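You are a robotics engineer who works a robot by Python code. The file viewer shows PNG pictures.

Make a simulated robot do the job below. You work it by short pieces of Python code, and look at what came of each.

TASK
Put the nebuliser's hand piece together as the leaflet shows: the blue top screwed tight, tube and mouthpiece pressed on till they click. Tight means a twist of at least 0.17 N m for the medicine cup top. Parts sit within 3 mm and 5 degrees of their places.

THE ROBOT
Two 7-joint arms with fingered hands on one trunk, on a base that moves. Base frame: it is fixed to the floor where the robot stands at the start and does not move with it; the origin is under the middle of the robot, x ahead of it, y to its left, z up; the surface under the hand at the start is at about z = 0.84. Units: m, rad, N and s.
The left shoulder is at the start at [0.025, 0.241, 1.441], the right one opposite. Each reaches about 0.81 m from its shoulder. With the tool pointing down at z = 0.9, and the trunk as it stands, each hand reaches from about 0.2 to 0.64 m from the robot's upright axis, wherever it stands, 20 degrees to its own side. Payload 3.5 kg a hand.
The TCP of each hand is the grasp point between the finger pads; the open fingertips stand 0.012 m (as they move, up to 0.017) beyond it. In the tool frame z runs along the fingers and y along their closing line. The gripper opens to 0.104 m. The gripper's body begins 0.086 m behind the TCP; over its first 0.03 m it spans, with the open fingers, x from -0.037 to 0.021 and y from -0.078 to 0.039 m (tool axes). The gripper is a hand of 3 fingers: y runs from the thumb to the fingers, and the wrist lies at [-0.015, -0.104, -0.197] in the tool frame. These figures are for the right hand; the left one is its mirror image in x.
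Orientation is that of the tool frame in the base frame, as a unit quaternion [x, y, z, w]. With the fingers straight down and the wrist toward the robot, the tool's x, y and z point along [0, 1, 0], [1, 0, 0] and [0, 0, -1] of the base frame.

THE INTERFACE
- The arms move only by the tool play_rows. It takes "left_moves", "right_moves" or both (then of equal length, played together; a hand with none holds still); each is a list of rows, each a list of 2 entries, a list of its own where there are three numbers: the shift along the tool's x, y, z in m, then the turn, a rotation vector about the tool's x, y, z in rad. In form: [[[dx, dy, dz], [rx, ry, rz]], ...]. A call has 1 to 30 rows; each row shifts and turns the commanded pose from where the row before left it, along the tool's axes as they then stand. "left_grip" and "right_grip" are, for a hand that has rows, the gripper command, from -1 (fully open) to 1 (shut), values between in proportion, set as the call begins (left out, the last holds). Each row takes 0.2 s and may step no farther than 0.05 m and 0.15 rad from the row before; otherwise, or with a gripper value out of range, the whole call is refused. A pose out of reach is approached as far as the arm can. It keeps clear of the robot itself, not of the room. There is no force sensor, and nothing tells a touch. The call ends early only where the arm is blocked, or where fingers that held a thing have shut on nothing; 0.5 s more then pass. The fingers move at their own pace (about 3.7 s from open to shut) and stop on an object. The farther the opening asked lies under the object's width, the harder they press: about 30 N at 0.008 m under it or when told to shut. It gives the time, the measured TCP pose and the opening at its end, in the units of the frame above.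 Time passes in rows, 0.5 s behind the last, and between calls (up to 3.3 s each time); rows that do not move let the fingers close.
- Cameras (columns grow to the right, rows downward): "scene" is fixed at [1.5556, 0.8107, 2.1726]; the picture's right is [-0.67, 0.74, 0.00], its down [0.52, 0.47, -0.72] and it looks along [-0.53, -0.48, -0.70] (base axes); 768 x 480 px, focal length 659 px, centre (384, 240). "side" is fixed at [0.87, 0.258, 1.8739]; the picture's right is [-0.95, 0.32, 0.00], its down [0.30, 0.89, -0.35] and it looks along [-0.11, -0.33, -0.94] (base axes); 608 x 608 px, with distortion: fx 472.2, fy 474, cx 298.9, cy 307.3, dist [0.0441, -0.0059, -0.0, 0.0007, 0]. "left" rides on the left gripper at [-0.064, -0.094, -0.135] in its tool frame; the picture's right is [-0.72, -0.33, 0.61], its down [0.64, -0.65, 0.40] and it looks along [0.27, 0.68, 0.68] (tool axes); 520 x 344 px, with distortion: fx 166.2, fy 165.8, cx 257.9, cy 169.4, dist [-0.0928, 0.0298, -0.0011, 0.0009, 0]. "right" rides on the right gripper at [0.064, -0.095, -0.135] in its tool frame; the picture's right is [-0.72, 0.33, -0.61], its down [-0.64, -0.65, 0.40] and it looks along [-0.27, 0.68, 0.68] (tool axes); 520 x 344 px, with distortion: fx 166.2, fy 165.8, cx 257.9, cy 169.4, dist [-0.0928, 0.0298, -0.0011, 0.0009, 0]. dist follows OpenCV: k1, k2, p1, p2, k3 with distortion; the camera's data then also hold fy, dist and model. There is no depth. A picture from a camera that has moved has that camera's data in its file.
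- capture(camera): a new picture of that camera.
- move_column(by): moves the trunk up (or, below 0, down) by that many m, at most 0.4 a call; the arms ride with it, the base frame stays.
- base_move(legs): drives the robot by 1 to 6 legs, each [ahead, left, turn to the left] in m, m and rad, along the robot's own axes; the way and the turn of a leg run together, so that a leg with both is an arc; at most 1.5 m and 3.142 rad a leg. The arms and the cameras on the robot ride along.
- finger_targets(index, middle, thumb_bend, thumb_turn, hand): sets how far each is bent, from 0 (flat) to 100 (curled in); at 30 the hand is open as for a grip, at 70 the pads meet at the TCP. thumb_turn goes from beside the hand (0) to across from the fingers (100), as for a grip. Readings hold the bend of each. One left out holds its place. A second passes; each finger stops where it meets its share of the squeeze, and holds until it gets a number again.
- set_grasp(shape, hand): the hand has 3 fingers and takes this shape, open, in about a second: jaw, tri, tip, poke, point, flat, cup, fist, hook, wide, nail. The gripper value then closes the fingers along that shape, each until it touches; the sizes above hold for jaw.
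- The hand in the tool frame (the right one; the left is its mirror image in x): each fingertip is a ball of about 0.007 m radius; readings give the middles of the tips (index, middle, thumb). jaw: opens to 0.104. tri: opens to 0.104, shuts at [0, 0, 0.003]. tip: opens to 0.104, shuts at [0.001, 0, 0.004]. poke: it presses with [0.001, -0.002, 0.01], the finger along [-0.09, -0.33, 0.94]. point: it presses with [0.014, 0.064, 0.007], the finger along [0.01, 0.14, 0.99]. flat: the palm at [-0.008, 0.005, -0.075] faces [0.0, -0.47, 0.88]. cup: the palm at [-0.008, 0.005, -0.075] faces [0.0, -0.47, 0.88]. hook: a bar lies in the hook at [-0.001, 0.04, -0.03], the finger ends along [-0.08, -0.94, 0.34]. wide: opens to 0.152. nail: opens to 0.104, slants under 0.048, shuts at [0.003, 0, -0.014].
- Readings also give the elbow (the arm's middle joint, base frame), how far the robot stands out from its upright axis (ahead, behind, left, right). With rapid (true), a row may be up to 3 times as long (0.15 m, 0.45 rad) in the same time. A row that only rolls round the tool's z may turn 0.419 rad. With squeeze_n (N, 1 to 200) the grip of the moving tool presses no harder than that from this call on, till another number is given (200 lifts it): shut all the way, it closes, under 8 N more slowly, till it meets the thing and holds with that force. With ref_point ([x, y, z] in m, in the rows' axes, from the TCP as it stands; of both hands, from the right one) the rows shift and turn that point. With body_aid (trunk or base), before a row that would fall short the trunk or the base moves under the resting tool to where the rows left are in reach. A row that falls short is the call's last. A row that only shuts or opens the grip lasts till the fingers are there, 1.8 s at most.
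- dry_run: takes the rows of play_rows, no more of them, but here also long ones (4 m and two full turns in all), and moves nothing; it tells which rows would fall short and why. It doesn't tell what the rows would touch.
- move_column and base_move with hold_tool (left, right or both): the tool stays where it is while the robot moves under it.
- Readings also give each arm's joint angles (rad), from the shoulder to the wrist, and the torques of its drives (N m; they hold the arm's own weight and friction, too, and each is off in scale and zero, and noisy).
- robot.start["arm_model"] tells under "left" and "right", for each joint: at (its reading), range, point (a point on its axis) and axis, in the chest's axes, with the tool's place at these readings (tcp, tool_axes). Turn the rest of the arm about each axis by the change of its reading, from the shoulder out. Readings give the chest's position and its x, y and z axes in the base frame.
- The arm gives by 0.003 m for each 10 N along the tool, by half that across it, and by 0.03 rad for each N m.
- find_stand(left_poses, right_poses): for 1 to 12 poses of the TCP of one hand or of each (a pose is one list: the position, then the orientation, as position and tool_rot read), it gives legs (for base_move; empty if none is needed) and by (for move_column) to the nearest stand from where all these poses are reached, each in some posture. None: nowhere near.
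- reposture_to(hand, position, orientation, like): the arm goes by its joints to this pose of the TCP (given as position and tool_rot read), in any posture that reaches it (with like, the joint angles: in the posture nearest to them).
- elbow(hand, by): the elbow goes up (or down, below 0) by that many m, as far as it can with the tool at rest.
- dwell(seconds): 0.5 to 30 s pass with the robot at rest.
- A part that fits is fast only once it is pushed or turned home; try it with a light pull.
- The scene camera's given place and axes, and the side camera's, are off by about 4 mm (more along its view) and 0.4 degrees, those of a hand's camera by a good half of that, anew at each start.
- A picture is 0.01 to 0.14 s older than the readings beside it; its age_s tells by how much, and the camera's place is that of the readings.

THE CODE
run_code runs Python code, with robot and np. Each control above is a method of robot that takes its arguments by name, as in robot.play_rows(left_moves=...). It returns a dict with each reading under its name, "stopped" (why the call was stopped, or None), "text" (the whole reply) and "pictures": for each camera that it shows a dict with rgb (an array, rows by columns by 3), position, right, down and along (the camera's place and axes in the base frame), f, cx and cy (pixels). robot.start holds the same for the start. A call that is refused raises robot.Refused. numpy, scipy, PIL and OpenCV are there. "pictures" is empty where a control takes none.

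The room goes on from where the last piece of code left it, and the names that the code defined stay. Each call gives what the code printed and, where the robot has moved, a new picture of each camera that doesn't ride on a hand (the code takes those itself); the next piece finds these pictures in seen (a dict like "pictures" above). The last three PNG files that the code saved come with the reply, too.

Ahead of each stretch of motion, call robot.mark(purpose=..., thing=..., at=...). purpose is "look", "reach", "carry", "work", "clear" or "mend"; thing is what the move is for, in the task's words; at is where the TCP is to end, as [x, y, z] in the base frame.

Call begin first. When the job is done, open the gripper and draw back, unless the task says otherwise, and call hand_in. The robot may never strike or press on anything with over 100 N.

Request:
begin()

```text
The code runs in /workdir/runs/start0.
time: 0.0
left_position: [0.4042, 0.0684, 1.1891]
left_tool_rot: [0.707, 0.707, 0.0, 0.001]
left_grip_width: 0.1037
left_shape: jaw
left_bend: [30.0, 30.0, 30.0, 97.0]
left_fingertips: [[-0.0055, 0.0577, 0.0031], [0.0106, 0.0598, 0.0041], [0.0001, -0.0589, 0.0011]]
left_joint angles: [0.438, -0.031, -0.588, 2.176, -0.164, -2.002, 0.503]
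left_joint torques: [8.62, -2.85, 1.58, 3.21, -0.36, 0.55, 0.02]
left_elbow: [0.1671, 0.213, 1.1751]
right_position: [0.4273, -0.3113, 1.168]
right_tool_rot: [0.707, 0.707, 0.0, 0.0]
right_grip_width: 0.1037
right_shape: jaw
right_bend: [30.0, 30.0, 30.0, 97.0]
right_fingertips: [[0.0057, 0.0585, 0.0033], [-0.0111, 0.0591, 0.0035], [0.0006, -0.0589, 0.002]]
right_joint angles: [0.382, 1.023, -0.403, 2.183, 0.717, -1.388, 0.733]
right_joint torques: [5.83, 10.72, 4.31, 1.7, -0.39, 0.6, -0.06]
right_elbow: [0.1121, -0.493, 1.2967]
trunk travel left (down, up): [-0.535, 0.219]
robot x, y, heading: [0.0027, -0.001, -0.001]
stands out: [0.504, 0.24, 0.302, 0.57]
chest position: [0.0061, 0.001, 1.4424]
chest axes: [[0.9999, 0.0, -0.0146], [0.0, 1.0, 0.0], [0.0146, 0.0, 0.9999]]
at 0 s; pictures: scene, side
```

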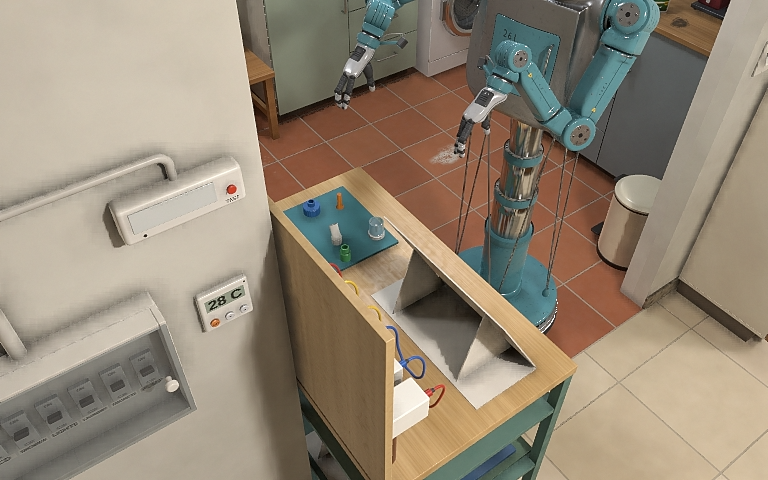

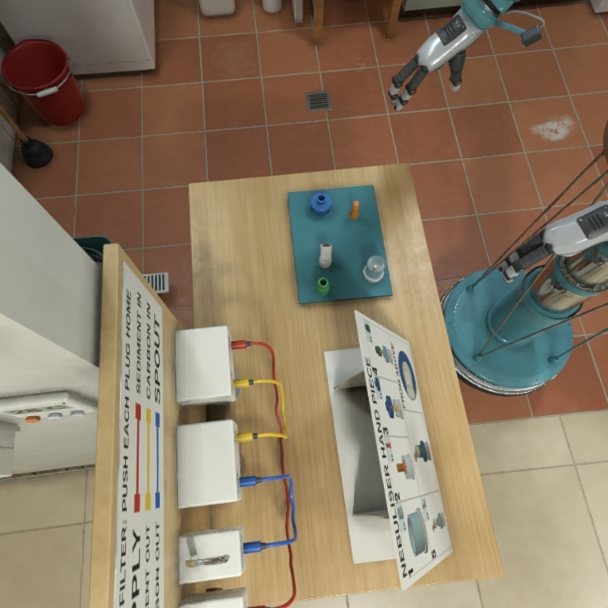

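```python
from PIL import Image
import cv2, json
print(robot.start.keys())
print(robot.start['arm_model'])
P={}
for c in ['scene','side','left','right']:
    r=robot.capture(camera=c)
    p=r['pictures'][c]; P[c]=p
    print(c,{k:v for k,v in p.items() if k!='rgb'})
    Image.fromarray(p['rgb']).save(f'{c}0.png')
def up(p,box,s,name):
    im=Image.fromarray(p['rgb'] if isinstance(p,dict) else p).crop(box)
    im=im.resize((int(im.width*s),int(im.height*s)),Image.BICUBIC); im.save(name)
up(P['left'],(0,0,520,344),2,'a.png')
up(P['right'],(0,0,520,344),2,'b.png')
up(P['side'],(270,170,410,320),7,'c.png')
```

```text
dict_keys(['stopped', 'text', 'time', 'left_position', 'left_tool_rot', 'left_grip_width', 'left_shape', 'left_bend', 'left_fingertips', 'left_joint angles', 'left_joint torques', 'left_elbow', 'right_position', 'right_tool_rot', 'right_grip_width', 'right_shape', 'right_bend', 'right_fingertips', 'right_joint angles', 'right_joint torques', 'right_elbow', 'trunk travel left (down, up)', 'robot x, y, heading', 'stands out', 'chest position', 'chest axes', 'pictures', 'arm_model'])
{'left': {'at': [0.4372, -0.03176, -0.58748, 2.1766, -0.16424, -2.00172, 0.50213], 'range': [[-1.15192, 2.96706], [-0.40143, 2.56563], [-2.56563, 2.56563], [0.03491, 2.51327], [-2.86234, 2.86234], [-2.00713, 2.00713], [-3.00197, 3.00197]], 'point': [[0.02, 0.1735, 0.0], [0.02, 0.2405, 0.0], [0.0583, 0.2376, -0.0819], [0.1691, 0.215, -0.2625], [0.2245, 0.1662, -0.205], [0.2951, 0.0834, -0.05], [0.3288, 0.0834, -0.0935]], 'axis': [[0.0, -1.0, 0.0], [0.9059, 0.0, 0.4234], [-0.4232, 0.0318, 0.9055], [-0.5133, -0.8319, -0.2107], [-0.3728, 0.4373, -0.8184], [-0.3801, -0.8766, -0.2952], [-0.6134, 0.0, 0.7898]], 'slides': [False, False, False, False, False, False, False], 'tcp': [0.4024, 0.0683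, -0.2457], 'tool_axes': [[0.0001, 1.0, 0.0], [0.9999, -0.0001, 0.0146], [0.0146, 0.0, -0.9999]]}, 'right': {'at': [0.38188, 1.02276, -0.40317, 2.18358, 0.71803, -1.38754, 0.73251], 'range': [[-1.15192, 2.96706], [-0.40143, 2.56563], [-2.56563, 2.56563], [0.03491, 2.51327], [-2.86234, 2.86234], [-2.00713, 2.00713], [-3.00197, 3.00197]], 'point': [[0.02, -0.1735, 0.0], [0.02, -0.2405, 0.0], [0.0376, -0.3178, -0.0437], [0.1067, -0.4921, -0.1449], [0.1888, -0.4501, -0.1286], [0.3191, -0.3255, -0.071], [0.3529, -0.3255, -0.1145]], 'axis': [[0.0, -1.0, 0.0], [-0.928, 0.0, -0.3727], [0.1942, -0.8535, -0.4835], [0.0715, -0.4792, 0.8748], [0.6887, 0.6582, 0.3043], [0.5286, -0.7429, 0.4107], [0.6136, 0.0, -0.7896]], 'slides': [False, False, False, False, False, False, False], 'tcp': [0.4265, -0.3105, -0.2667], 'tool_axes': [[-0.0006, 1.0, -0.0005], [0.9999, 0.0007, 0.0148], [0.0148, -0.0005, -0.9999]]}}
scene {'position': array([1.5556, 0.8107, 2.1726]), 'right': array([-0.6743,  0.7385,  0.    ]), 'down': array([ 0.5155,  0.4707, -0.716 ]), 'along': array([-0.5288, -0.4828, -0.6981]), 'f': 659.4, 'cx': 384.0, 'cy': 240.0, 'age_s': 0.025}
side {'position': array([0.87  , 0.258 , 1.8739]), 'right': array([-0.9482,  0.3177,  0.    ]), 'down': array([ 0.2979,  0.8891, -0.3475]), 'along': array([-0.1104, -0.3295, -0.9377]), 'f': 472.2, 'cx': 298.9, 'cy': 307.3, 'fy': 474.0, 'dist': array([ 0.0441, -0.0059, -0.    ,  0.0007,  0.    ]), 'model': 'radial', 'age_s': 0.041}
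left {'position': array([0.3091, 0.0029, 1.324 ]), 'right': array([-0.3267, -0.7185, -0.614 ]), 'down': array([-0.6518,  0.6418, -0.4041]), 'along': array([ 0.6844,  0.2682, -0.678 ]), 'f': 166.2, 'cx': 257.9, 'cy': 169.4, 'fy': 165.8, 'dist': array([-0.0928,  0.0298, -0.0011,  0.0009,  0.    ]), 'model': 'radial', 'age_s': 0.027}
right {'position': array([ 0.3324, -0.247 ,  1.3006]), 'right': array([ 0.3264, -0.7174,  0.6154]), 'down': array([-0.6517, -0.6424, -0.4032]), 'along': array([ 0.6846, -0.2695, -0.6773]), 'f': 166.2, 'cx': 257.9, 'cy': 169.4, 'fy': 165.8, 'dist': array([-0.0928,  0.0298, -0.0011,  0.0009,  0.    ]), 'model': 'radial', 'age_s': 0.022}
at 0 s; pictures: a.png, b.png, c.png
```

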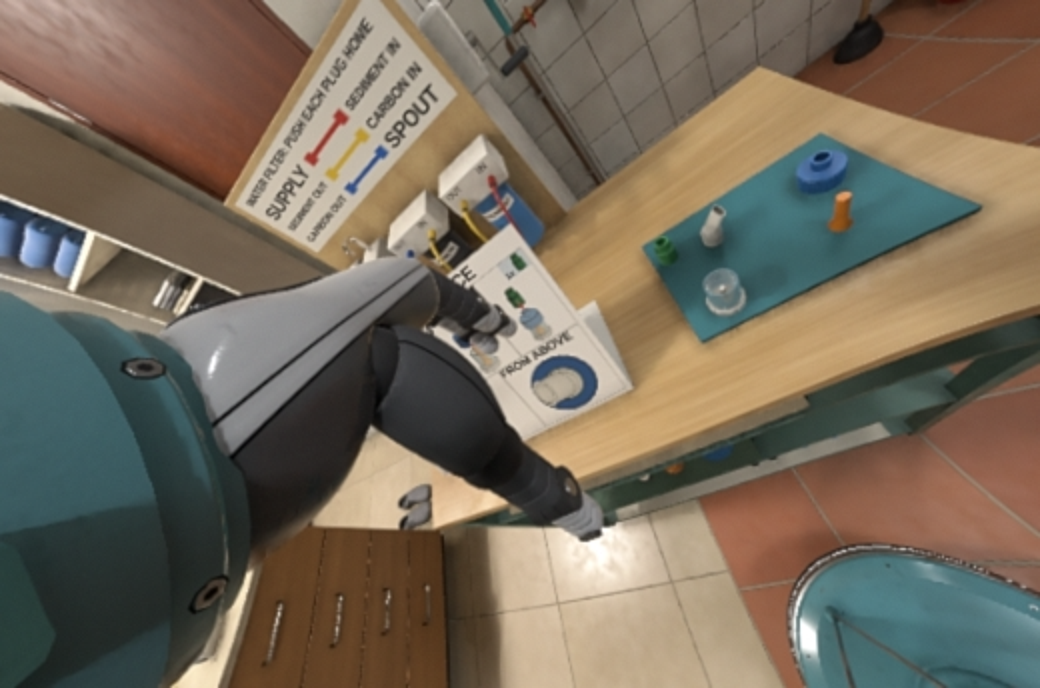

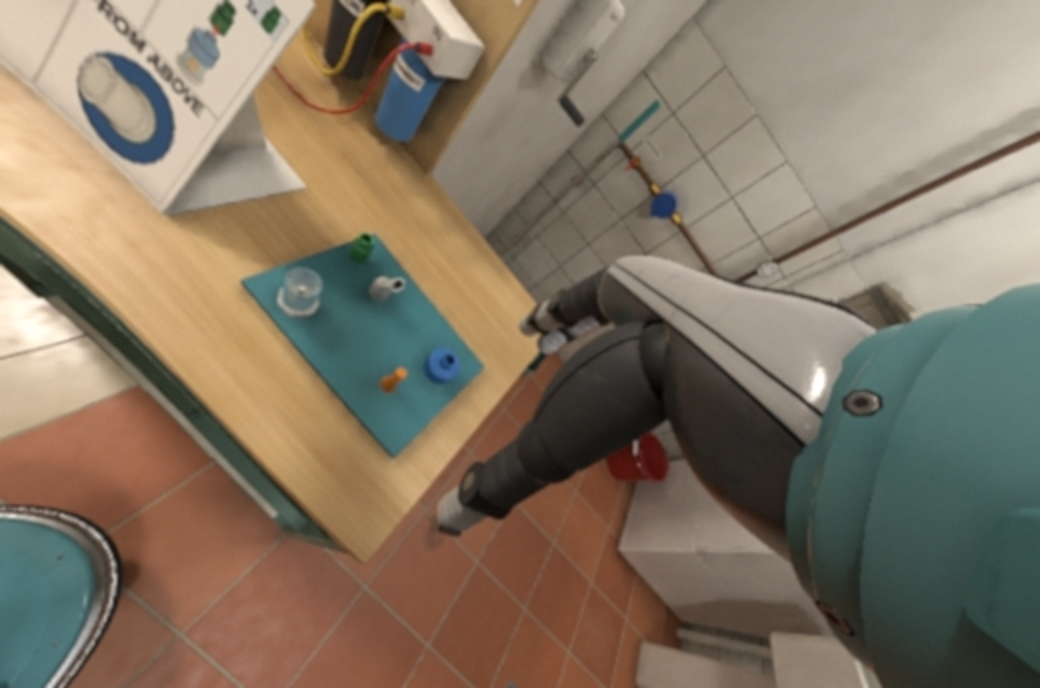

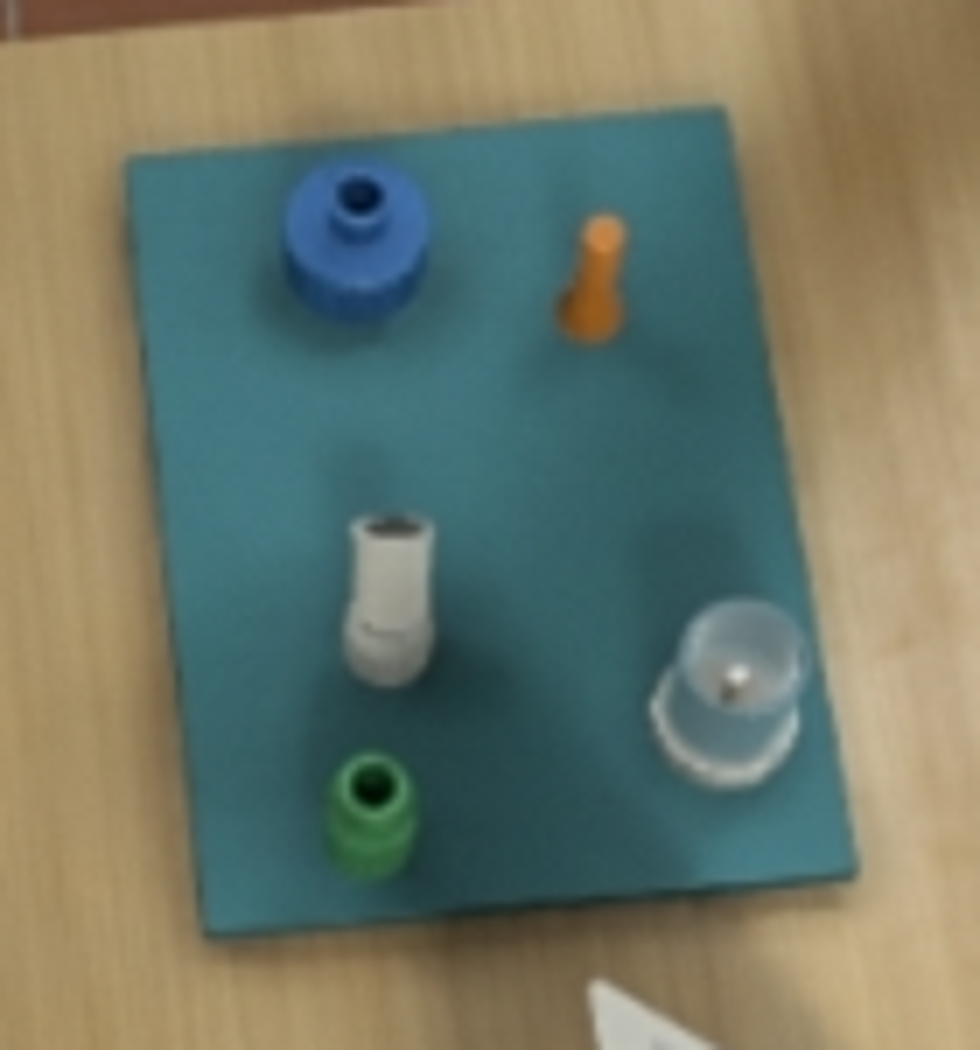

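```python
def stack(c,n=6):
    ims=[]
    for i in range(n):
        p=robot.capture(camera=c)['pictures'][c]; ims.append(p['rgb'].astype(float))
    print(c,np.std(ims,axis=0).mean())
    p=dict(p); p['rgb']=np.clip(np.mean(ims,axis=0),0,255).astype(np.uint8); return p
S=stack('side',3)
src=np.float32([[402,589],[355,311],[411,343],[452,551]])
dst=np.float32([[0,0],[1300,0],[1300,900],[0,900]])
H=cv2.getPerspectiveTransform(src,dst)
Image.fromarray(cv2.warpPerspective(S['rgb'],H,(1300,900),flags=cv2.INTER_CUBIC)).save('a.png')
up(P['left'],(200,100,330,230),8,'b.png')
up(P['right'],(0,0,170,120),7,'c.png')
```

```text
side 0.5467548971553878
at 0 s; pictures: a.png, b.png, c.png
```

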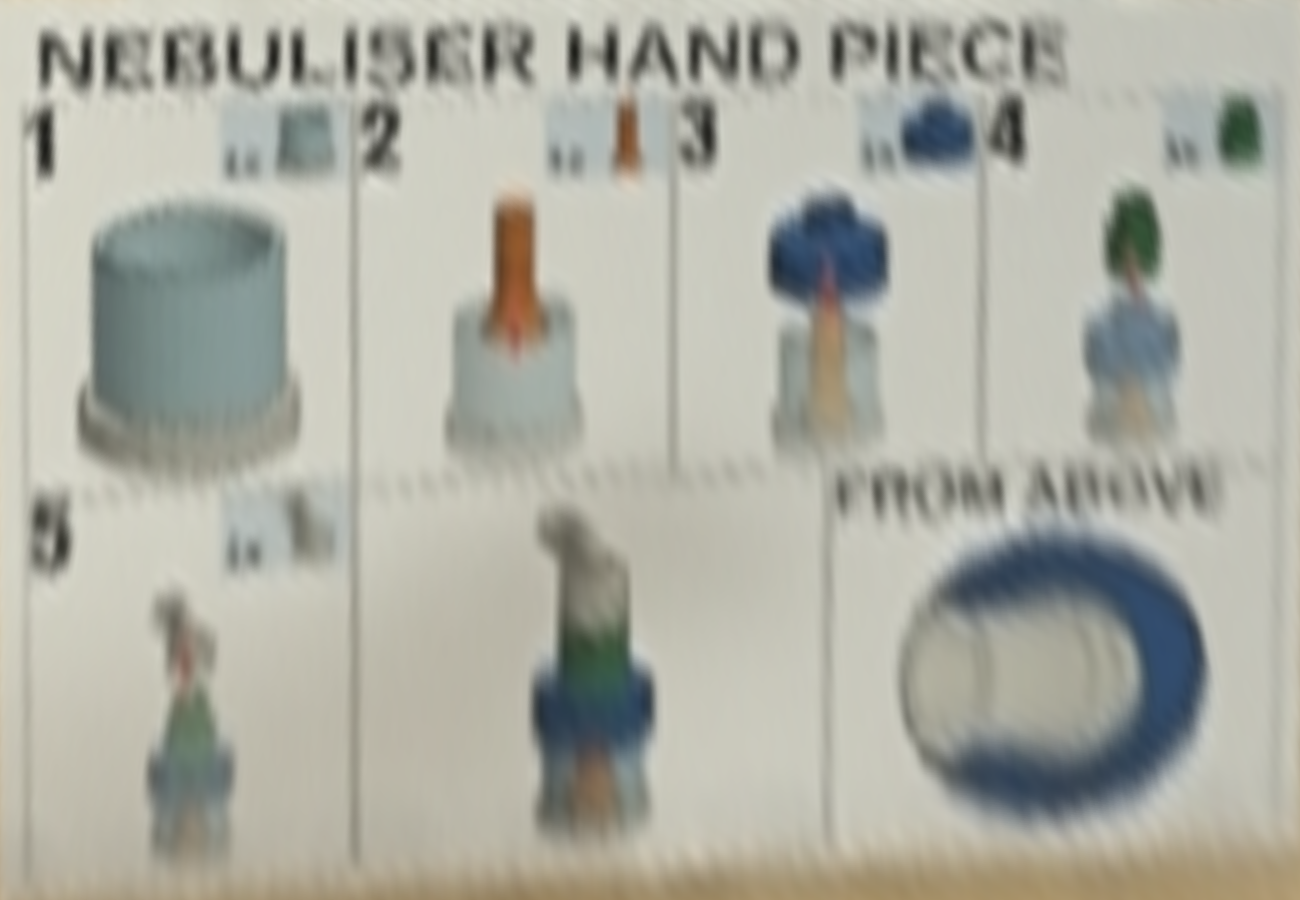

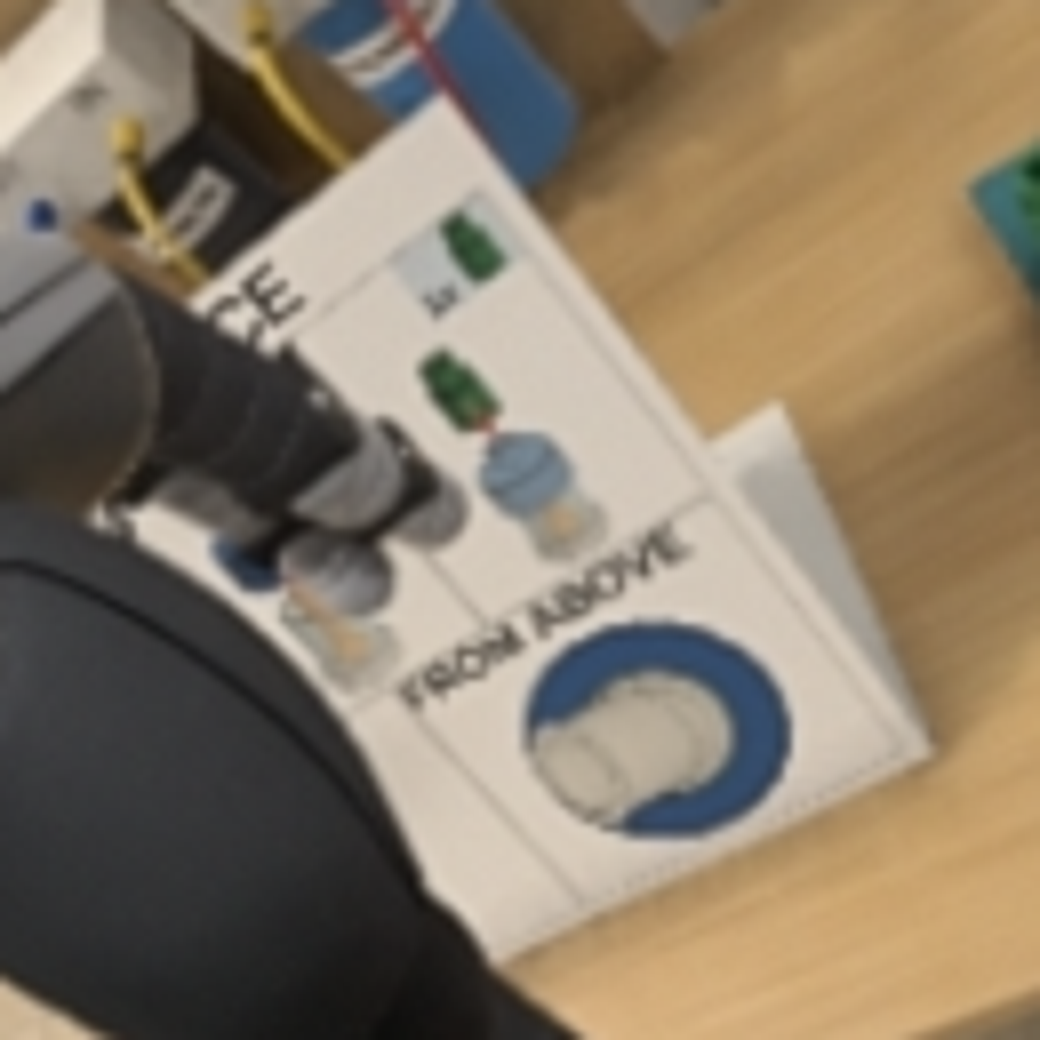

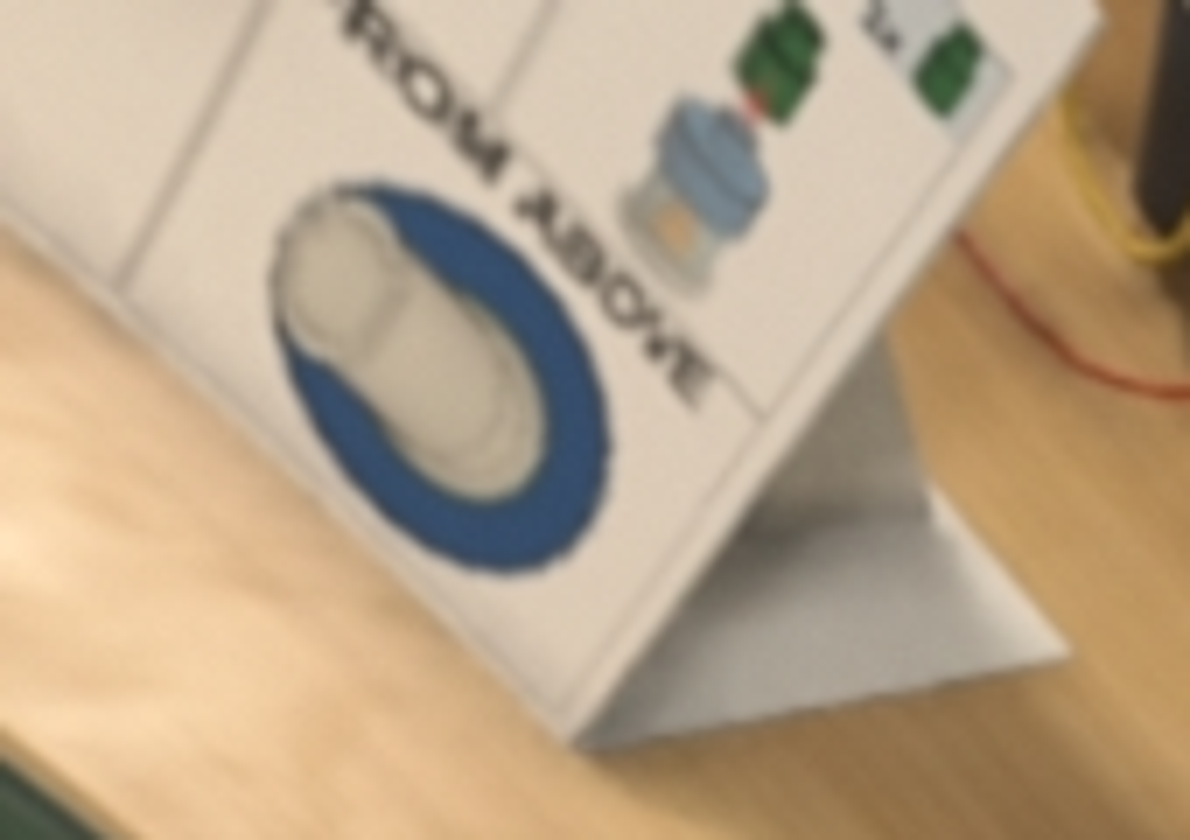

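```python
from scipy.spatial.transform import Rotation as Rot
from scipy.optimize import least_squares
def Rc(p): 
    R=np.array([p['right'],p['down'],p['along']]); u,s,vt=np.linalg.svd(R); return u@vt
def K(p): return np.array([[p['f'],0,p['cx']],[0,p.get('fy',p['f']),p['cy']],[0,0,1.]])
def D(p): return np.array(p.get('dist',np.zeros(5)),float)
def proj(p,X):
    X=np.atleast_2d(np.array(X,float)); Xc=(X-p['position'])@Rc(p).T
    uv,_=cv2.projectPoints(Xc.reshape(-1,1,3),np.zeros(3),np.zeros(3),K(p),D(p)); return uv.reshape(-1,2)
def ray(p,uv):
    q=cv2.undistortPointsIter(np.array(uv,float).reshape(-1,1,2),K(p),D(p),None,None,(3,100,1e-10)).reshape(2)
    d=Rc(p).T@np.array([q[0],q[1],1]); return d/np.linalg.norm(d)
def onz(p,uv,z):
    d=ray(p,uv); return p['position']+d*(z-p['position'][2])/d[2]
def tri(obs):
    A=np.zeros((3,3));b=np.zeros(3)
    for p,uv in obs:
        d=ray(p,uv);M=np.eye(3)-np.outer(d,d);A+=M;b+=M@p['position']
    X=np.linalg.solve(A,b); return X,[np.round(proj(p,X)[0]-uv,1) for p,uv in obs]
from PIL import ImageDraw
def upg(p,box,s,name,step=10,pts=None,lines=None):
    im=Image.fromarray(p['rgb']).crop(box); im=im.resize((int(im.width*s),int(im.height*s)),Image.BICUBIC)
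    d=ImageDraw.Draw(im)
    T=lambda u,v:((u-box[0]+.5)*s,(v-box[1]+.5)*s)
    for u in range((box[0]//step+1)*step,box[2],step):
        x=T(u,0)[0]; d.line([(x,0),(x,8)],fill='yellow'); d.text((x-8,10),str(u),fill='yellow')
    for v in range((box[1]//step+1)*step,box[3],step):
        y=T(0,v)[1]; d.line([(0,y),(8,y)],fill='yellow'); d.text((10,y-5),str(v),fill='yellow')
    if pts is not None:
        for u,v in proj(p,pts):
            x,y=T(u,v); d.ellipse([x-2,y-2,x+2,y+2],fill='red')
    if lines is not None:
        for L in lines:
            d.line([T(u,v) for u,v in proj(p,L)],fill='red')
    if name: im.save(name)
    return im
for c in ['scene','side','left','right']: P[c]=stack(c,5)
upg(P['scene'],(275,175,410,280),8,'a.png')
upg(P['left'],(310,55,500,180),6,'b.png')
upg(P['right'],(115,105,250,235),8,'c.png')
```

```text
scene 0.6741694894175753
side 0.6507188838210807
left 2.9324761323686714
right 2.065241726136738
at 0 s; pictures: a.png, b.png, c.png
```

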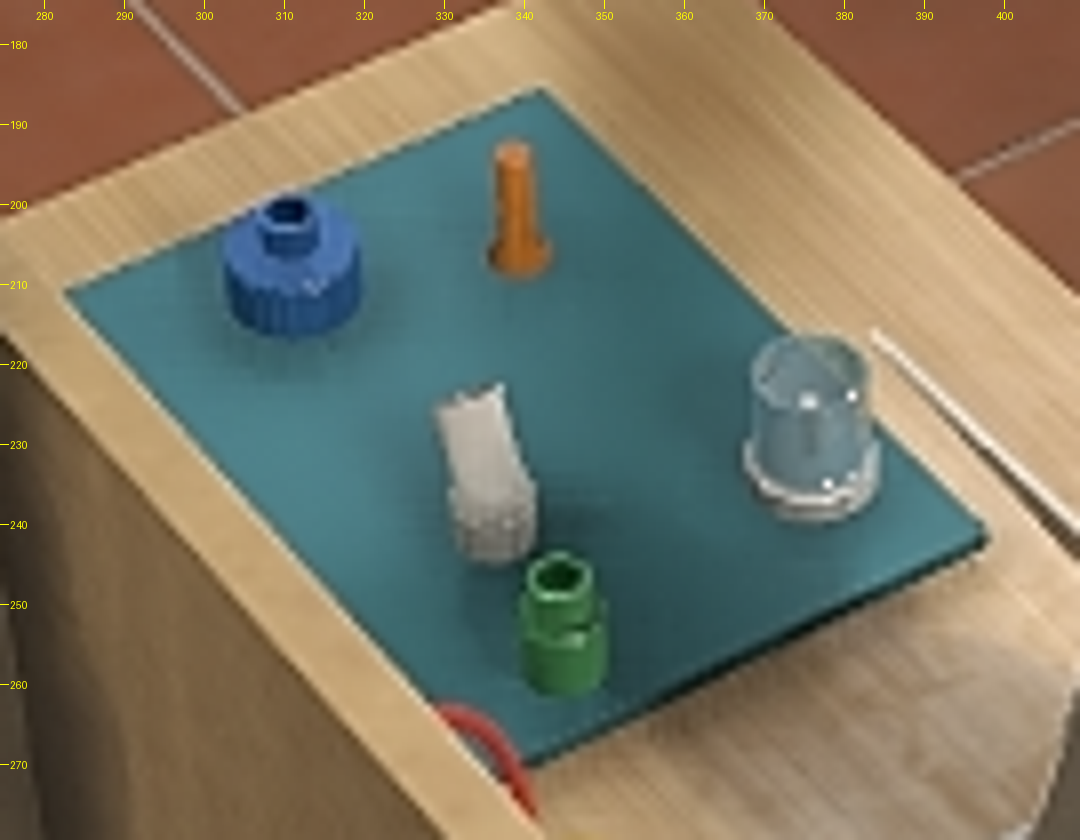

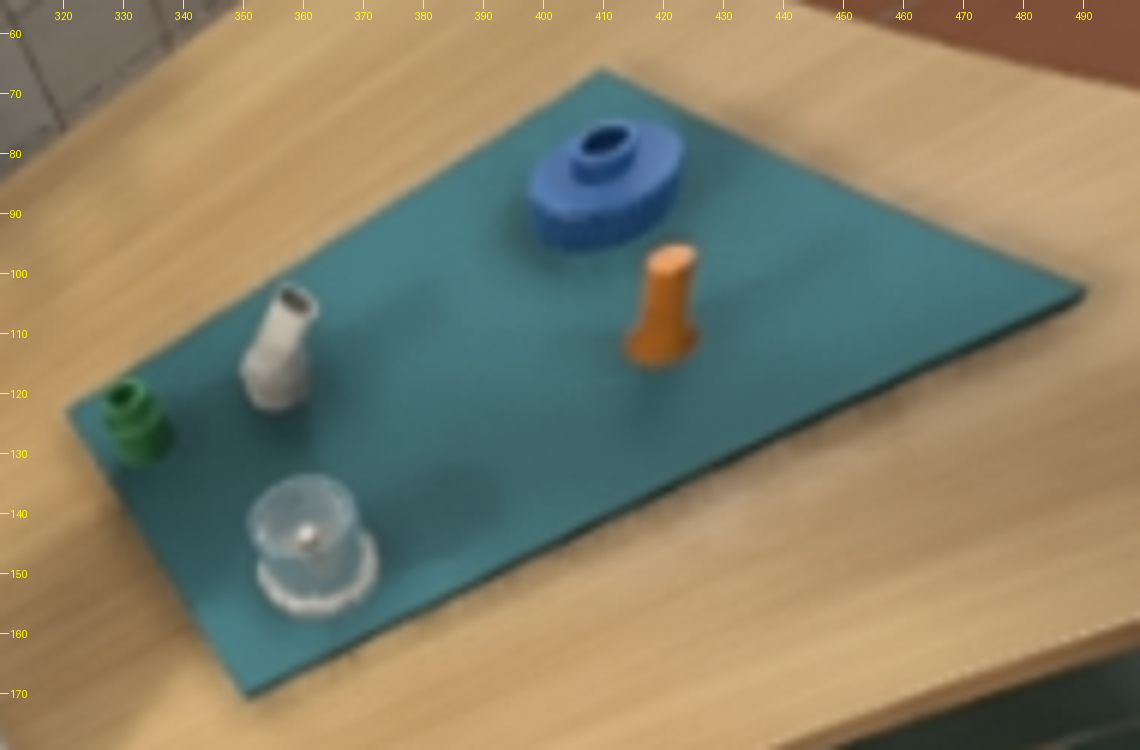

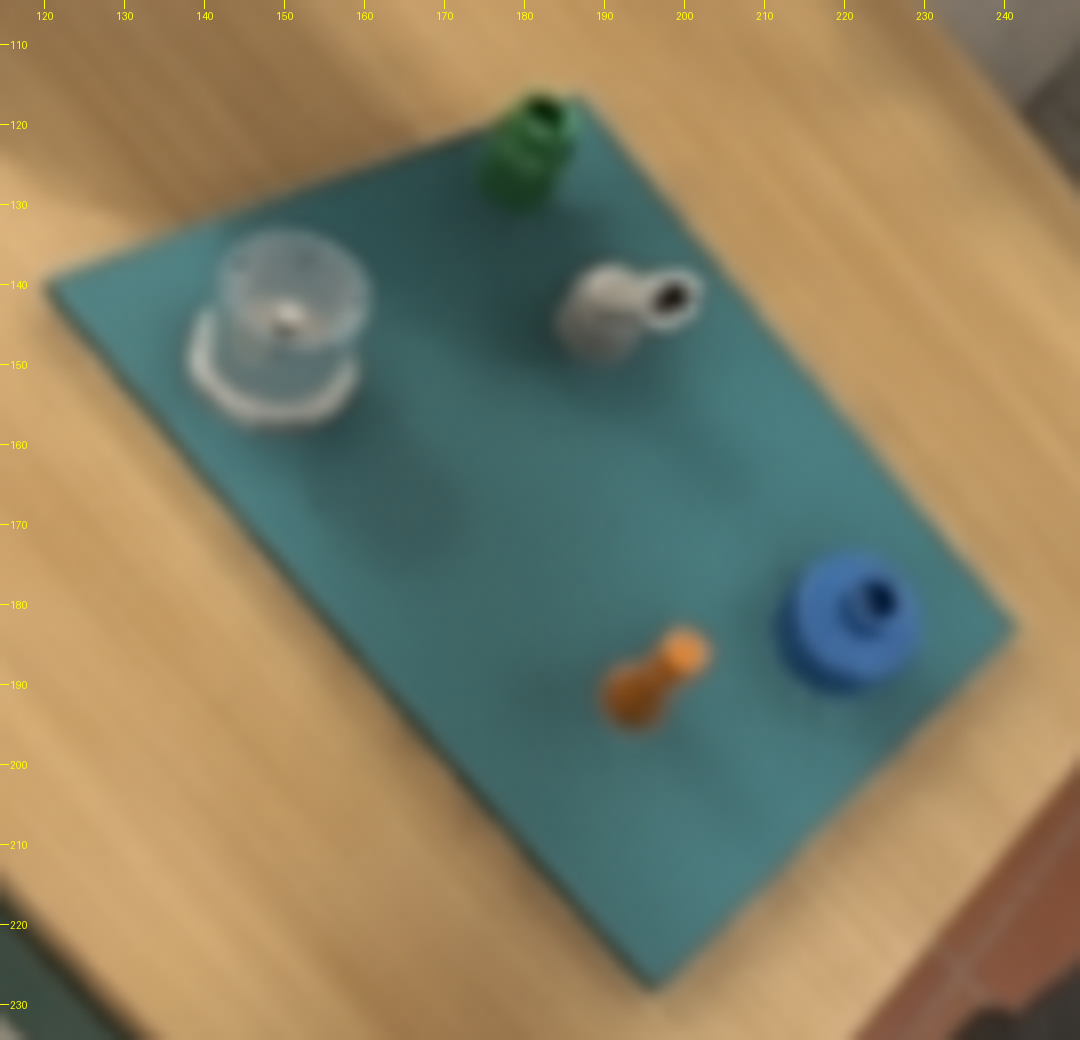

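```python
Z={'side':((270,170),7),'scene':((275,175),8),'left':((310,55),6),'right':((115,105),8)}
def uz(xy,o,s): return np.array([o[0]+xy[0]/s-.5,o[1]+xy[1]/s-.5])
pts={'A':dict(side=(725,107),scene=(541,88),left=(1085,289),right=(652,988)),
'B':dict(side=(857,873),scene=(988,535),left=(247,692),right=(47,283)),
'C':dict(side=(205,932),left=(67,411),right=(578,95)),
'D':dict(side=(125,159),scene=(63,292),left=(603,68),right=(1018,628)),
'blue':dict(side=(360,195),scene=(289,210),left=(604,139),right=(879,599)),
'orange':dict(side=(604,233),scene=(513,153),left=(672,258),right=(685,651)),
'green':dict(side=(372,785),scene=(560,576),left=(121,395),right=(544,111)),
'noz':dict(side=(738,679),scene=(808,401),left=(307,536),right=(287,318)),
'rim':dict(side=(744,655),scene=(811,374),left=(303,516),right=(295,288)),
'mouth':dict(side=(393,527),left=(294,300),right=(671,297))}
OBS0={k:{c:uz(xy,*Z[c]) for c,xy in v.items()} for k,v in pts.items()}
X0={}
for k,v in OBS0.items():
    X,e=tri([(P[c],uv) for c,uv in v.items()]); X0[k]=X
    X2,e2=tri([(P[c],uv) for c,uv in v.items() if c in('left','right')])
    print(k,X.round(4),e,X2.round(4))
# bundle adjust
cams=['scene','side','left','right']; names=list(OBS0)
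def corr(p,d):
    q=dict(p); R=Rc(p); q['position']=p['position']+R.T@d[:3]; R2=Rot.from_rotvec(d[3:]).as_matrix()@R
    q['right'],q['down'],q['along']=R2; return q
def res(x):
    r=[];Q={}
    for i,c in enumerate(cams):
        d=x[6*i:6*i+6];Q[c]=corr(P[c],d);k=1 if i<2 else .55
        r+=list(d[:3]/(np.array([.003,.003,.005])*k))+list(d[3:]/(.005*k))
    for j,n in enumerate(names):
        for c,uv in OBS0[n].items(): r+=list((proj(Q[c],x[24+3*j:27+3*j])[0]-uv)/.3)
    return np.array(r)
s=least_squares(res,np.r_[np.zeros(24),np.concatenate([X0[n] for n in names])],x_scale=.001)
print(s.cost,s.x[:24].reshape(4,6).round(4))
CD={c:s.x[6*i:6*i+6] for i,c in enumerate(cams)}
Q={c:corr(P[c],CD[c]) for c in cams}
for j,n in enumerate(names): X0[n]=s.x[24+3*j:27+3*j]; print(n,X0[n].round(4))
```

```text
A [ 0.4691 -0.3484  0.86  ] [array([0.3, 0.5]), array([2.2, 1.2]), array([ 0.1, -1.6]), array([2.4, 0.7])] [ 0.4647 -0.3407  0.8662]
B [ 0.5352 -0.0621  0.8571] [array([ 0.1, -0.3]), array([1.2, 0.4]), array([-0.2, -0.6]), array([0.9, 0.4])] [ 0.5332 -0.061   0.8587]
C [ 0.7456 -0.1089  0.8557] [array([0.7, 0.6]), array([-0.1,  0. ]), array([0.7, 0.2])] [ 0.7417 -0.1081  0.8591]
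D [ 0.678  -0.3963  0.861 ] [array([1.3, 0.2]), array([0.9, 1.6]), array([-0. , -0.8]), array([1.5, 0.2])] [ 0.6712 -0.3895  0.8659]
blue [ 0.6159 -0.3315  0.9006] [array([0.3, 0.4]), array([1.9, 1.3]), array([ 0.1, -0.9]), array([2. , 0.4])] [ 0.6096 -0.3249  0.9057]
orange [ 0.545  -0.2858  0.9103] [array([0.4, 0.2]), array([1.9, 1.2]), array([-0. , -1.2]), array([2. , 0.6])] [ 0.5406 -0.2807  0.9139]
green [ 0.6853 -0.123   0.9039] [array([0.4, 0.2]), array([1.8, 0.9]), array([ 0.3, -0.8]), array([1.5, 0.2])] [ 0.682  -0.1202  0.905 ]
noz [ 0.558  -0.1252  0.8954] [array([ 0.4, -0.4]), array([2. , 1.2]), array([ 0.4, -1.3]), array([1.3, 0.1])] [ 0.557  -0.1225  0.8935]
rim [ 0.5582 -0.1251  0.9108] [array([0.5, 0.1]), array([1.5, 0.6]), array([-0., -1.]), array([1.4, 0.6])] [ 0.5555 -0.1227  0.9123]
mouth [ 0.6499 -0.2019  0.9118] [array([0.7, 0.8]), array([ 0.1, -0.1]), array([0.8, 0.1])] [ 0.6474 -0.2003  0.9137]
20.327379740179524 [[ 0.0002  0.     -0.0001  0.0041 -0.0036 -0.0006]
 [-0.0002  0.0016  0.0056  0.0019 -0.0013 -0.0041]
 [-0.0005  0.0006  0.0018  0.0007  0.0012 -0.001 ]
 [ 0.0014  0.0005 -0.0018 -0.0009 -0.0007  0.0022]]
A [ 0.4687 -0.3457  0.8549]
B [ 0.536  -0.0585  0.8518]
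C [ 0.7465 -0.107   0.8541]
D [ 0.678  -0.3929  0.8581]
blue [ 0.6159 -0.3283  0.8973]
orange [ 0.5452 -0.2829  0.906 ]
green [ 0.6861 -0.1197  0.9007]
noz [ 0.5588 -0.1217  0.8906]
rim [ 0.559  -0.1217  0.9064]
mouth [ 0.6508 -0.2     0.9097]
at 0 s; pictures: none, as the robot has not moved
```

```python
for i in range(2):
  for c in ['left','right']:
    r=robot.capture(camera=c); p=r['pictures'][c]
    print(list(r.keys())) if i==0 and c=='left' else None
    print(r['text'][:900] if i==0 else '', p['position'])
upg(P['side'],(170,140,530,608),2.3,'a.png',step=20)
upg(P['scene'],(250,140,610,480),3,'b.png',step=20)
upg(P['side'],(280,180,400,310),8,'c.png',step=10)
```

```text
['stopped', 'text', 'taken', 'pictures']
taken [0.3091 0.0029 1.324 ]
taken [ 0.3324 -0.247   1.3006]
 [0.3091 0.0029 1.324 ]
 [ 0.3324 -0.247   1.3006]
at 0 s; pictures: a.png, b.png, c.png
```

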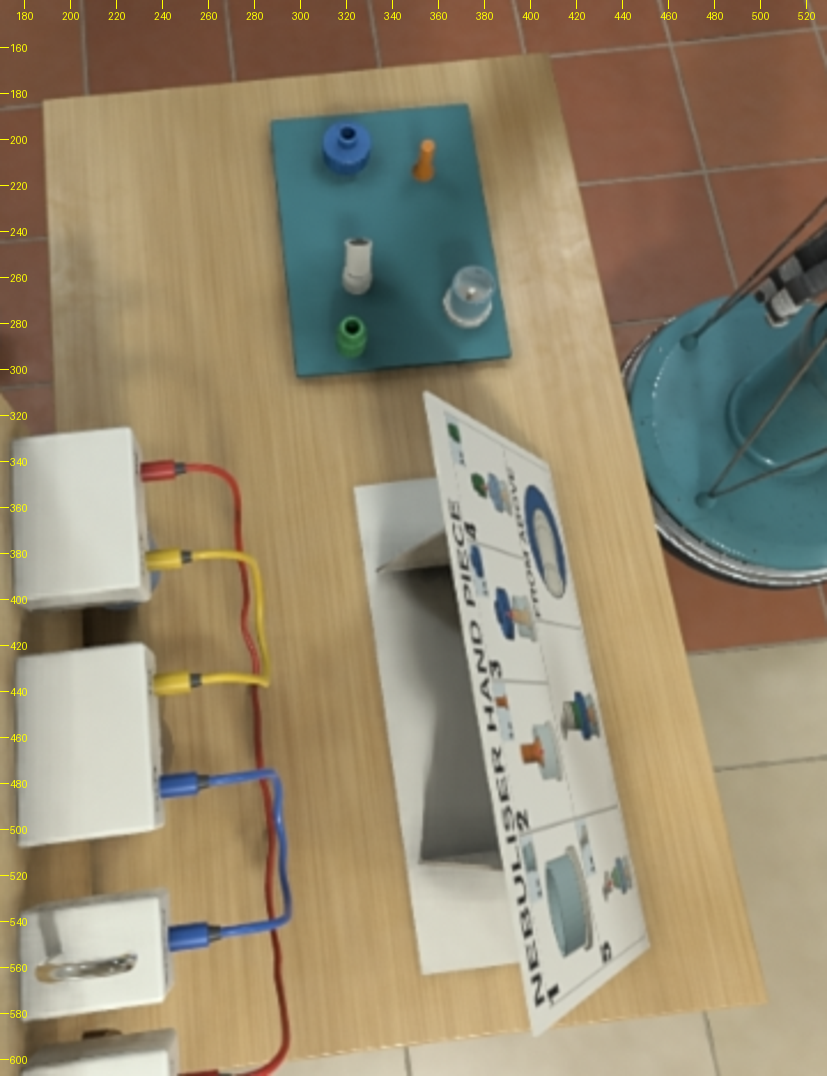

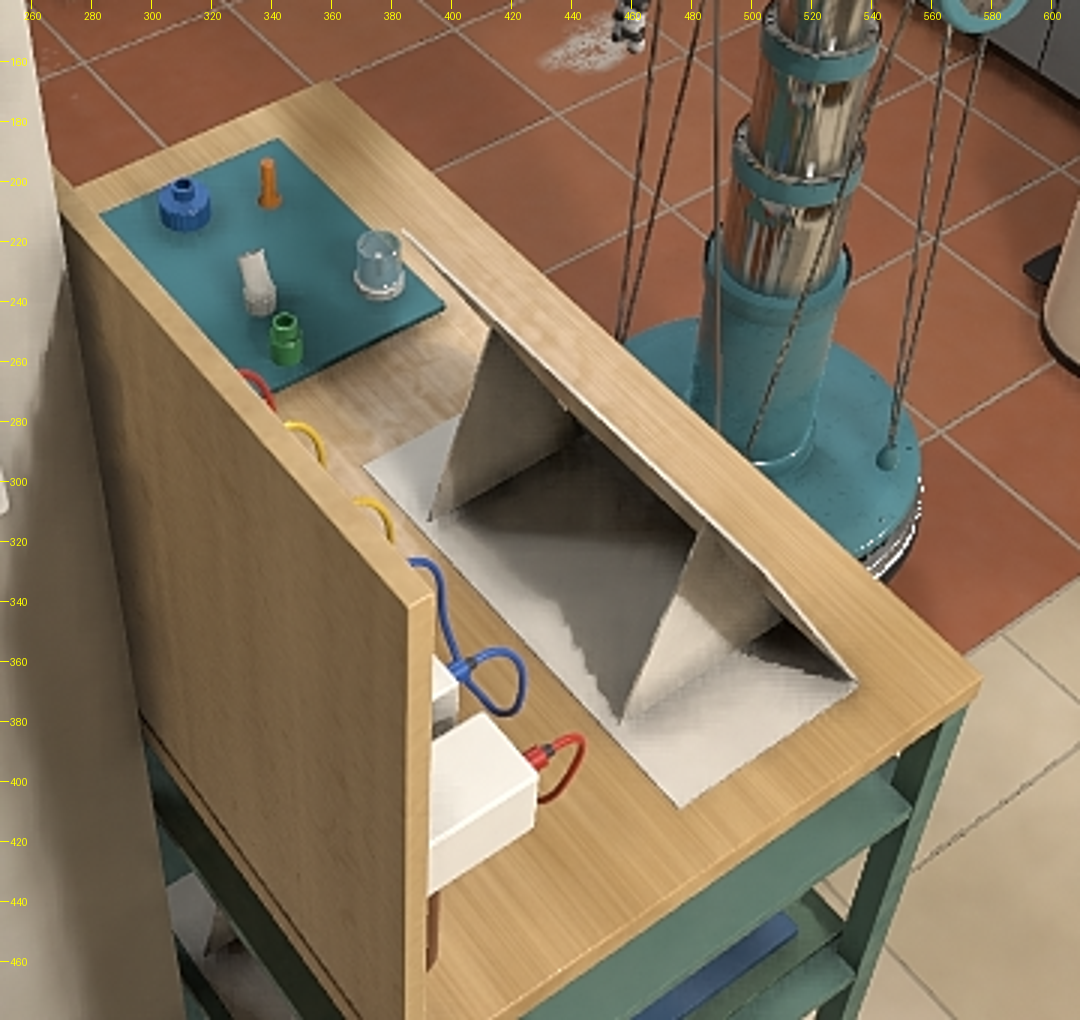

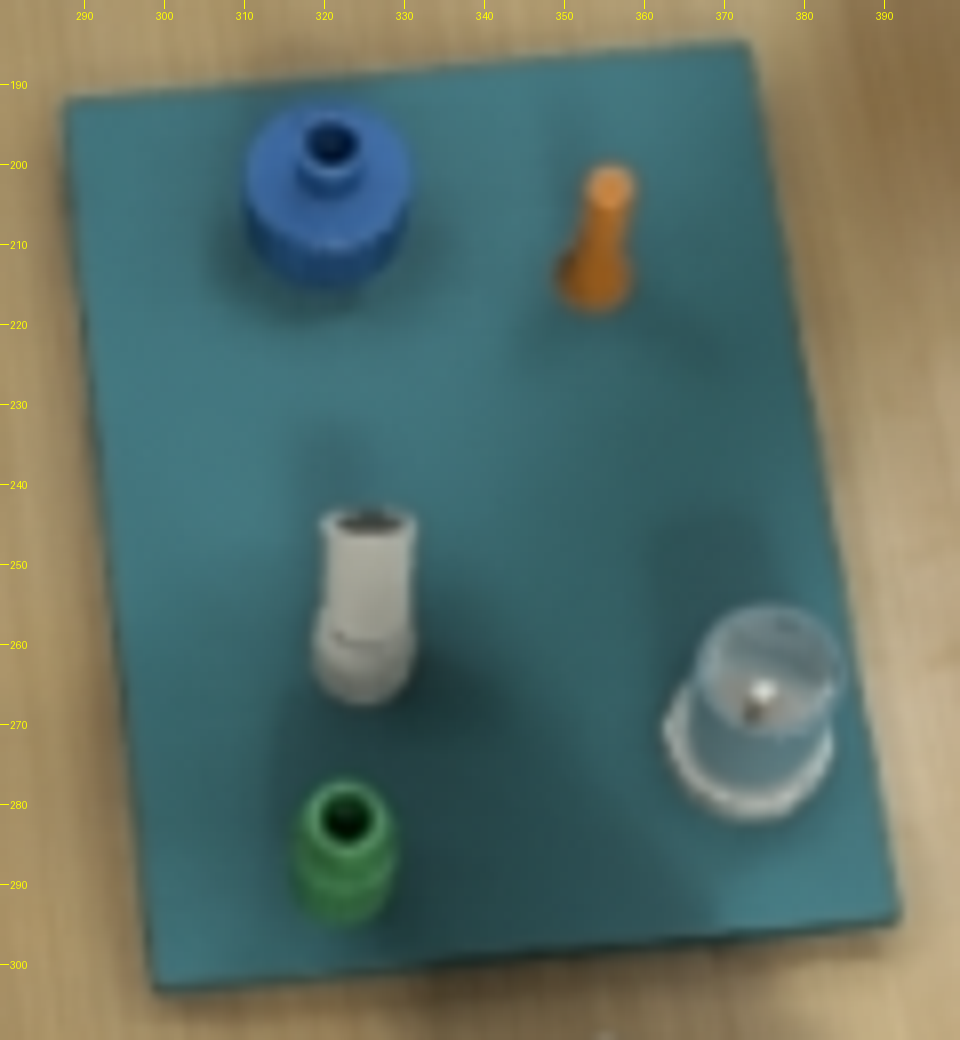

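```python
sd=lambda xy:uz(xy,(170,140),2.3); sc=lambda xy:uz(xy,(250,140),3)
l8=lambda xy:uz(xy,(200,100),8); r7=lambda xy:uz(xy,(0,0),7); f2=lambda xy:uz(xy,(0,0),2)
OBS0.update({'T1':dict(side=sd((548,53)),scene=sc((332,83)),right=f2((364,561))),
'T2':dict(side=sd((43,100)),left=f2((759,66))),
'T3':dict(side=sd((767,1001)),scene=sc((982,679))),
'LT':dict(side=sd((425,391)),scene=sc((403,231)),left=l8((447,92)),right=r7((1104,15))),
'LB':dict(side=sd((549,467)),left=l8((934,751)),right=r7((577,748))),
'LK':dict(side=sd((355,488)),scene=sc((363,467)),left=l8((778,403)),right=r7((1070,656))),
'LT2':dict(side=sd((535,1036)),scene=sc((762,566))),
'LB2':dict(side=sd((650,945)),scene=sc((857,685))),
'LK2':dict(side=sd((423,973)),scene=sc((681,807)))})
names=list(OBS0)
for n in names:
    if n not in X0: X0[n]=tri([(Q[c],uv) for c,uv in OBS0[n].items()])[0]
def res2(x):
    r=list(res(x)); g=lambda n:x[24+3*names.index(n):27+3*names.index(n)]
    for n in 'BCD': r.append((g(n)[2]-g('A')[2])/.0003)
    for n in ['T2','T3']: r.append((g(n)[2]-g('T1')[2])/.0005)
    r.append((g('LK')[2]-g('LK2')[2])/.0005);r.append((g('LT')[2]-g('LT2')[2])/.001)
    return np.array(r)
s=least_squares(res2,np.r_[np.zeros(24),np.concatenate([X0[n] for n in names])],x_scale=.001,loss='soft_l1')
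print(s.cost,s.x[:24].reshape(4,6).round(4))
CD={c:s.x[6*i:6*i+6] for i,c in enumerate(cams)}
Q={c:corr(P[c],CD[c]) for c in cams}
for j,n in enumerate(names):
    X0[n]=s.x[24+3*j:27+3*j]; print(n,X0[n].round(4),{c:tuple((proj(Q[c],X0[n])[0]-uv).round(1).tolist()) for c,uv in OBS0[n].items()})
def circ(c,r,z,n=40):
    t=np.linspace(0,2*np.pi,n); return np.c_[c[0]+r*np.cos(t),c[1]+r*np.sin(t),np.full(n,z)]
zm=X0['A'][2]
L=[circ(X0['rim'],.021,X0['rim'][2]),circ(X0['rim'],.025,zm),circ(X0['rim'],.025,zm+.008),
circ(X0['blue'],.025,zm),circ(X0['blue'],.025,zm+.025),circ(X0['blue'],.01,X0['blue'][2]),
circ(X0['orange'],.012,zm),circ(X0['orange'],.007,X0['orange'][2]),
circ(X0['green'],.014,zm),circ(X0['green'],.014,zm+.028),circ(X0['green'],.011,X0['green'][2])]
upg(Q['scene'],(275,175,410,280),8,'a.png',lines=L)
upg(Q['left'],(310,55,500,180),6,'b.png',lines=L)
upg(Q['side'],(280,180,400,310),8,'c.png',lines=L)
```

```text
43.6467616837266 [[-0.0001  0.0019  0.0017  0.0047 -0.0035  0.0044]
 [ 0.0004 -0.0004  0.0016  0.0069  0.0007 -0.0018]
 [-0.0012  0.0004  0.0035  0.0029  0.0004 -0.0047]
 [ 0.0014  0.001  -0.0018  0.      0.0012  0.0009]]
A [ 0.4694 -0.3463  0.8496] {'side': (0.0, -0.0), 'scene': (0.7, 0.1), 'left': (-0.0, -0.0), 'right': (0.4, -0.0)}
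B [ 0.5368 -0.057   0.8495] {'side': (0.0, -0.3), 'scene': (-0.1, -0.2), 'left': (-0.3, 0.2), 'right': (0.0, -0.1)}
C [ 0.7487 -0.1057  0.8496] {'side': (0.0, -0.0), 'left': (-0.1, 0.0), 'right': (0.0, 0.1)}
D [ 0.6812 -0.3955  0.8497] {'side': (0.2, -0.1), 'scene': (-1.6, 0.9), 'left': (-0.0, 0.1), 'right': (-0.2, 0.2)}
blue [ 0.6176 -0.3287  0.8924] {'side': (-0.1, -0.0), 'scene': (0.1, 0.0), 'left': (-0.0, -0.0), 'right': (0.0, 0.0)}
orange [ 0.5464 -0.2831  0.9014] {'side': (-0.0, -0.2), 'scene': (0.2, 0.1), 'left': (-0.1, -0.0), 'right': (0.0, 0.1)}
green [ 0.6878 -0.1186  0.8972] {'side': (0.1, 0.2), 'scene': (0.1, -0.0), 'left': (0.1, -0.1), 'right': (0.2, 0.0)}
noz [ 0.5599 -0.1205  0.8868] {'side': (-0.0, -0.1), 'scene': (0.5, 0.7), 'left': (0.2, -0.2), 'right': (0.0, -0.2)}
rim [ 0.5601 -0.1207  0.903 ] {'side': (0.1, 0.2), 'scene': (0.0, -0.1), 'left': (-0.2, -0.0), 'right': (0.2, 0.2)}
mouth [ 0.6525 -0.1995  0.9056] {'side': (-0.1, 0.0), 'left': (0.1, -0.1), 'right': (-0.1, -0.1)}
T1 [ 0.3547 -0.3861  0.8367] {'side': (0.2, 0.4), 'scene': (-0.9, -0.5), 'right': (0.0, -0.0)}
T2 [ 0.9123 -0.5102  0.8368] {'side': (-0.1, 0.1), 'left': (0.3, 0.3)}
T3 [0.5548 0.5364 0.8365] {'side': (0.1, 0.2), 'scene': (-0.5, -0.1)}
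LT [0.6922 0.0276 1.1051] {'side': (0.0, 0.1), 'scene': (-0.4, -1.0), 'left': (-0.6, 0.0), 'right': (-0.1, 0.1)}
LB [0.5474 0.0601 0.8424] {'side': (-1.2, -0.1), 'left': (0.1, -0.1), 'right': (-0.6, -0.0)}
LK [0.7323 0.0203 0.8421] {'side': (-0.2, -0.0), 'scene': (0.2, -0.0), 'left': (0.3, 0.1), 'right': (0.0, -0.2)}
LT2 [0.7786 0.4366 1.1071] {'side': (-0.0, -0.1), 'scene': (0.1, 0.3)}
LB2 [0.6301 0.4684 0.8416] {'side': (-0.2, -0.1), 'scene': (0.5, -0.1)}
LK2 [0.8175 0.4289 0.8421] {'side': (0.3, 0.1), 'scene': (-1.0, 0.0)}
at 0 s; pictures: a.png, b.png, c.png
```

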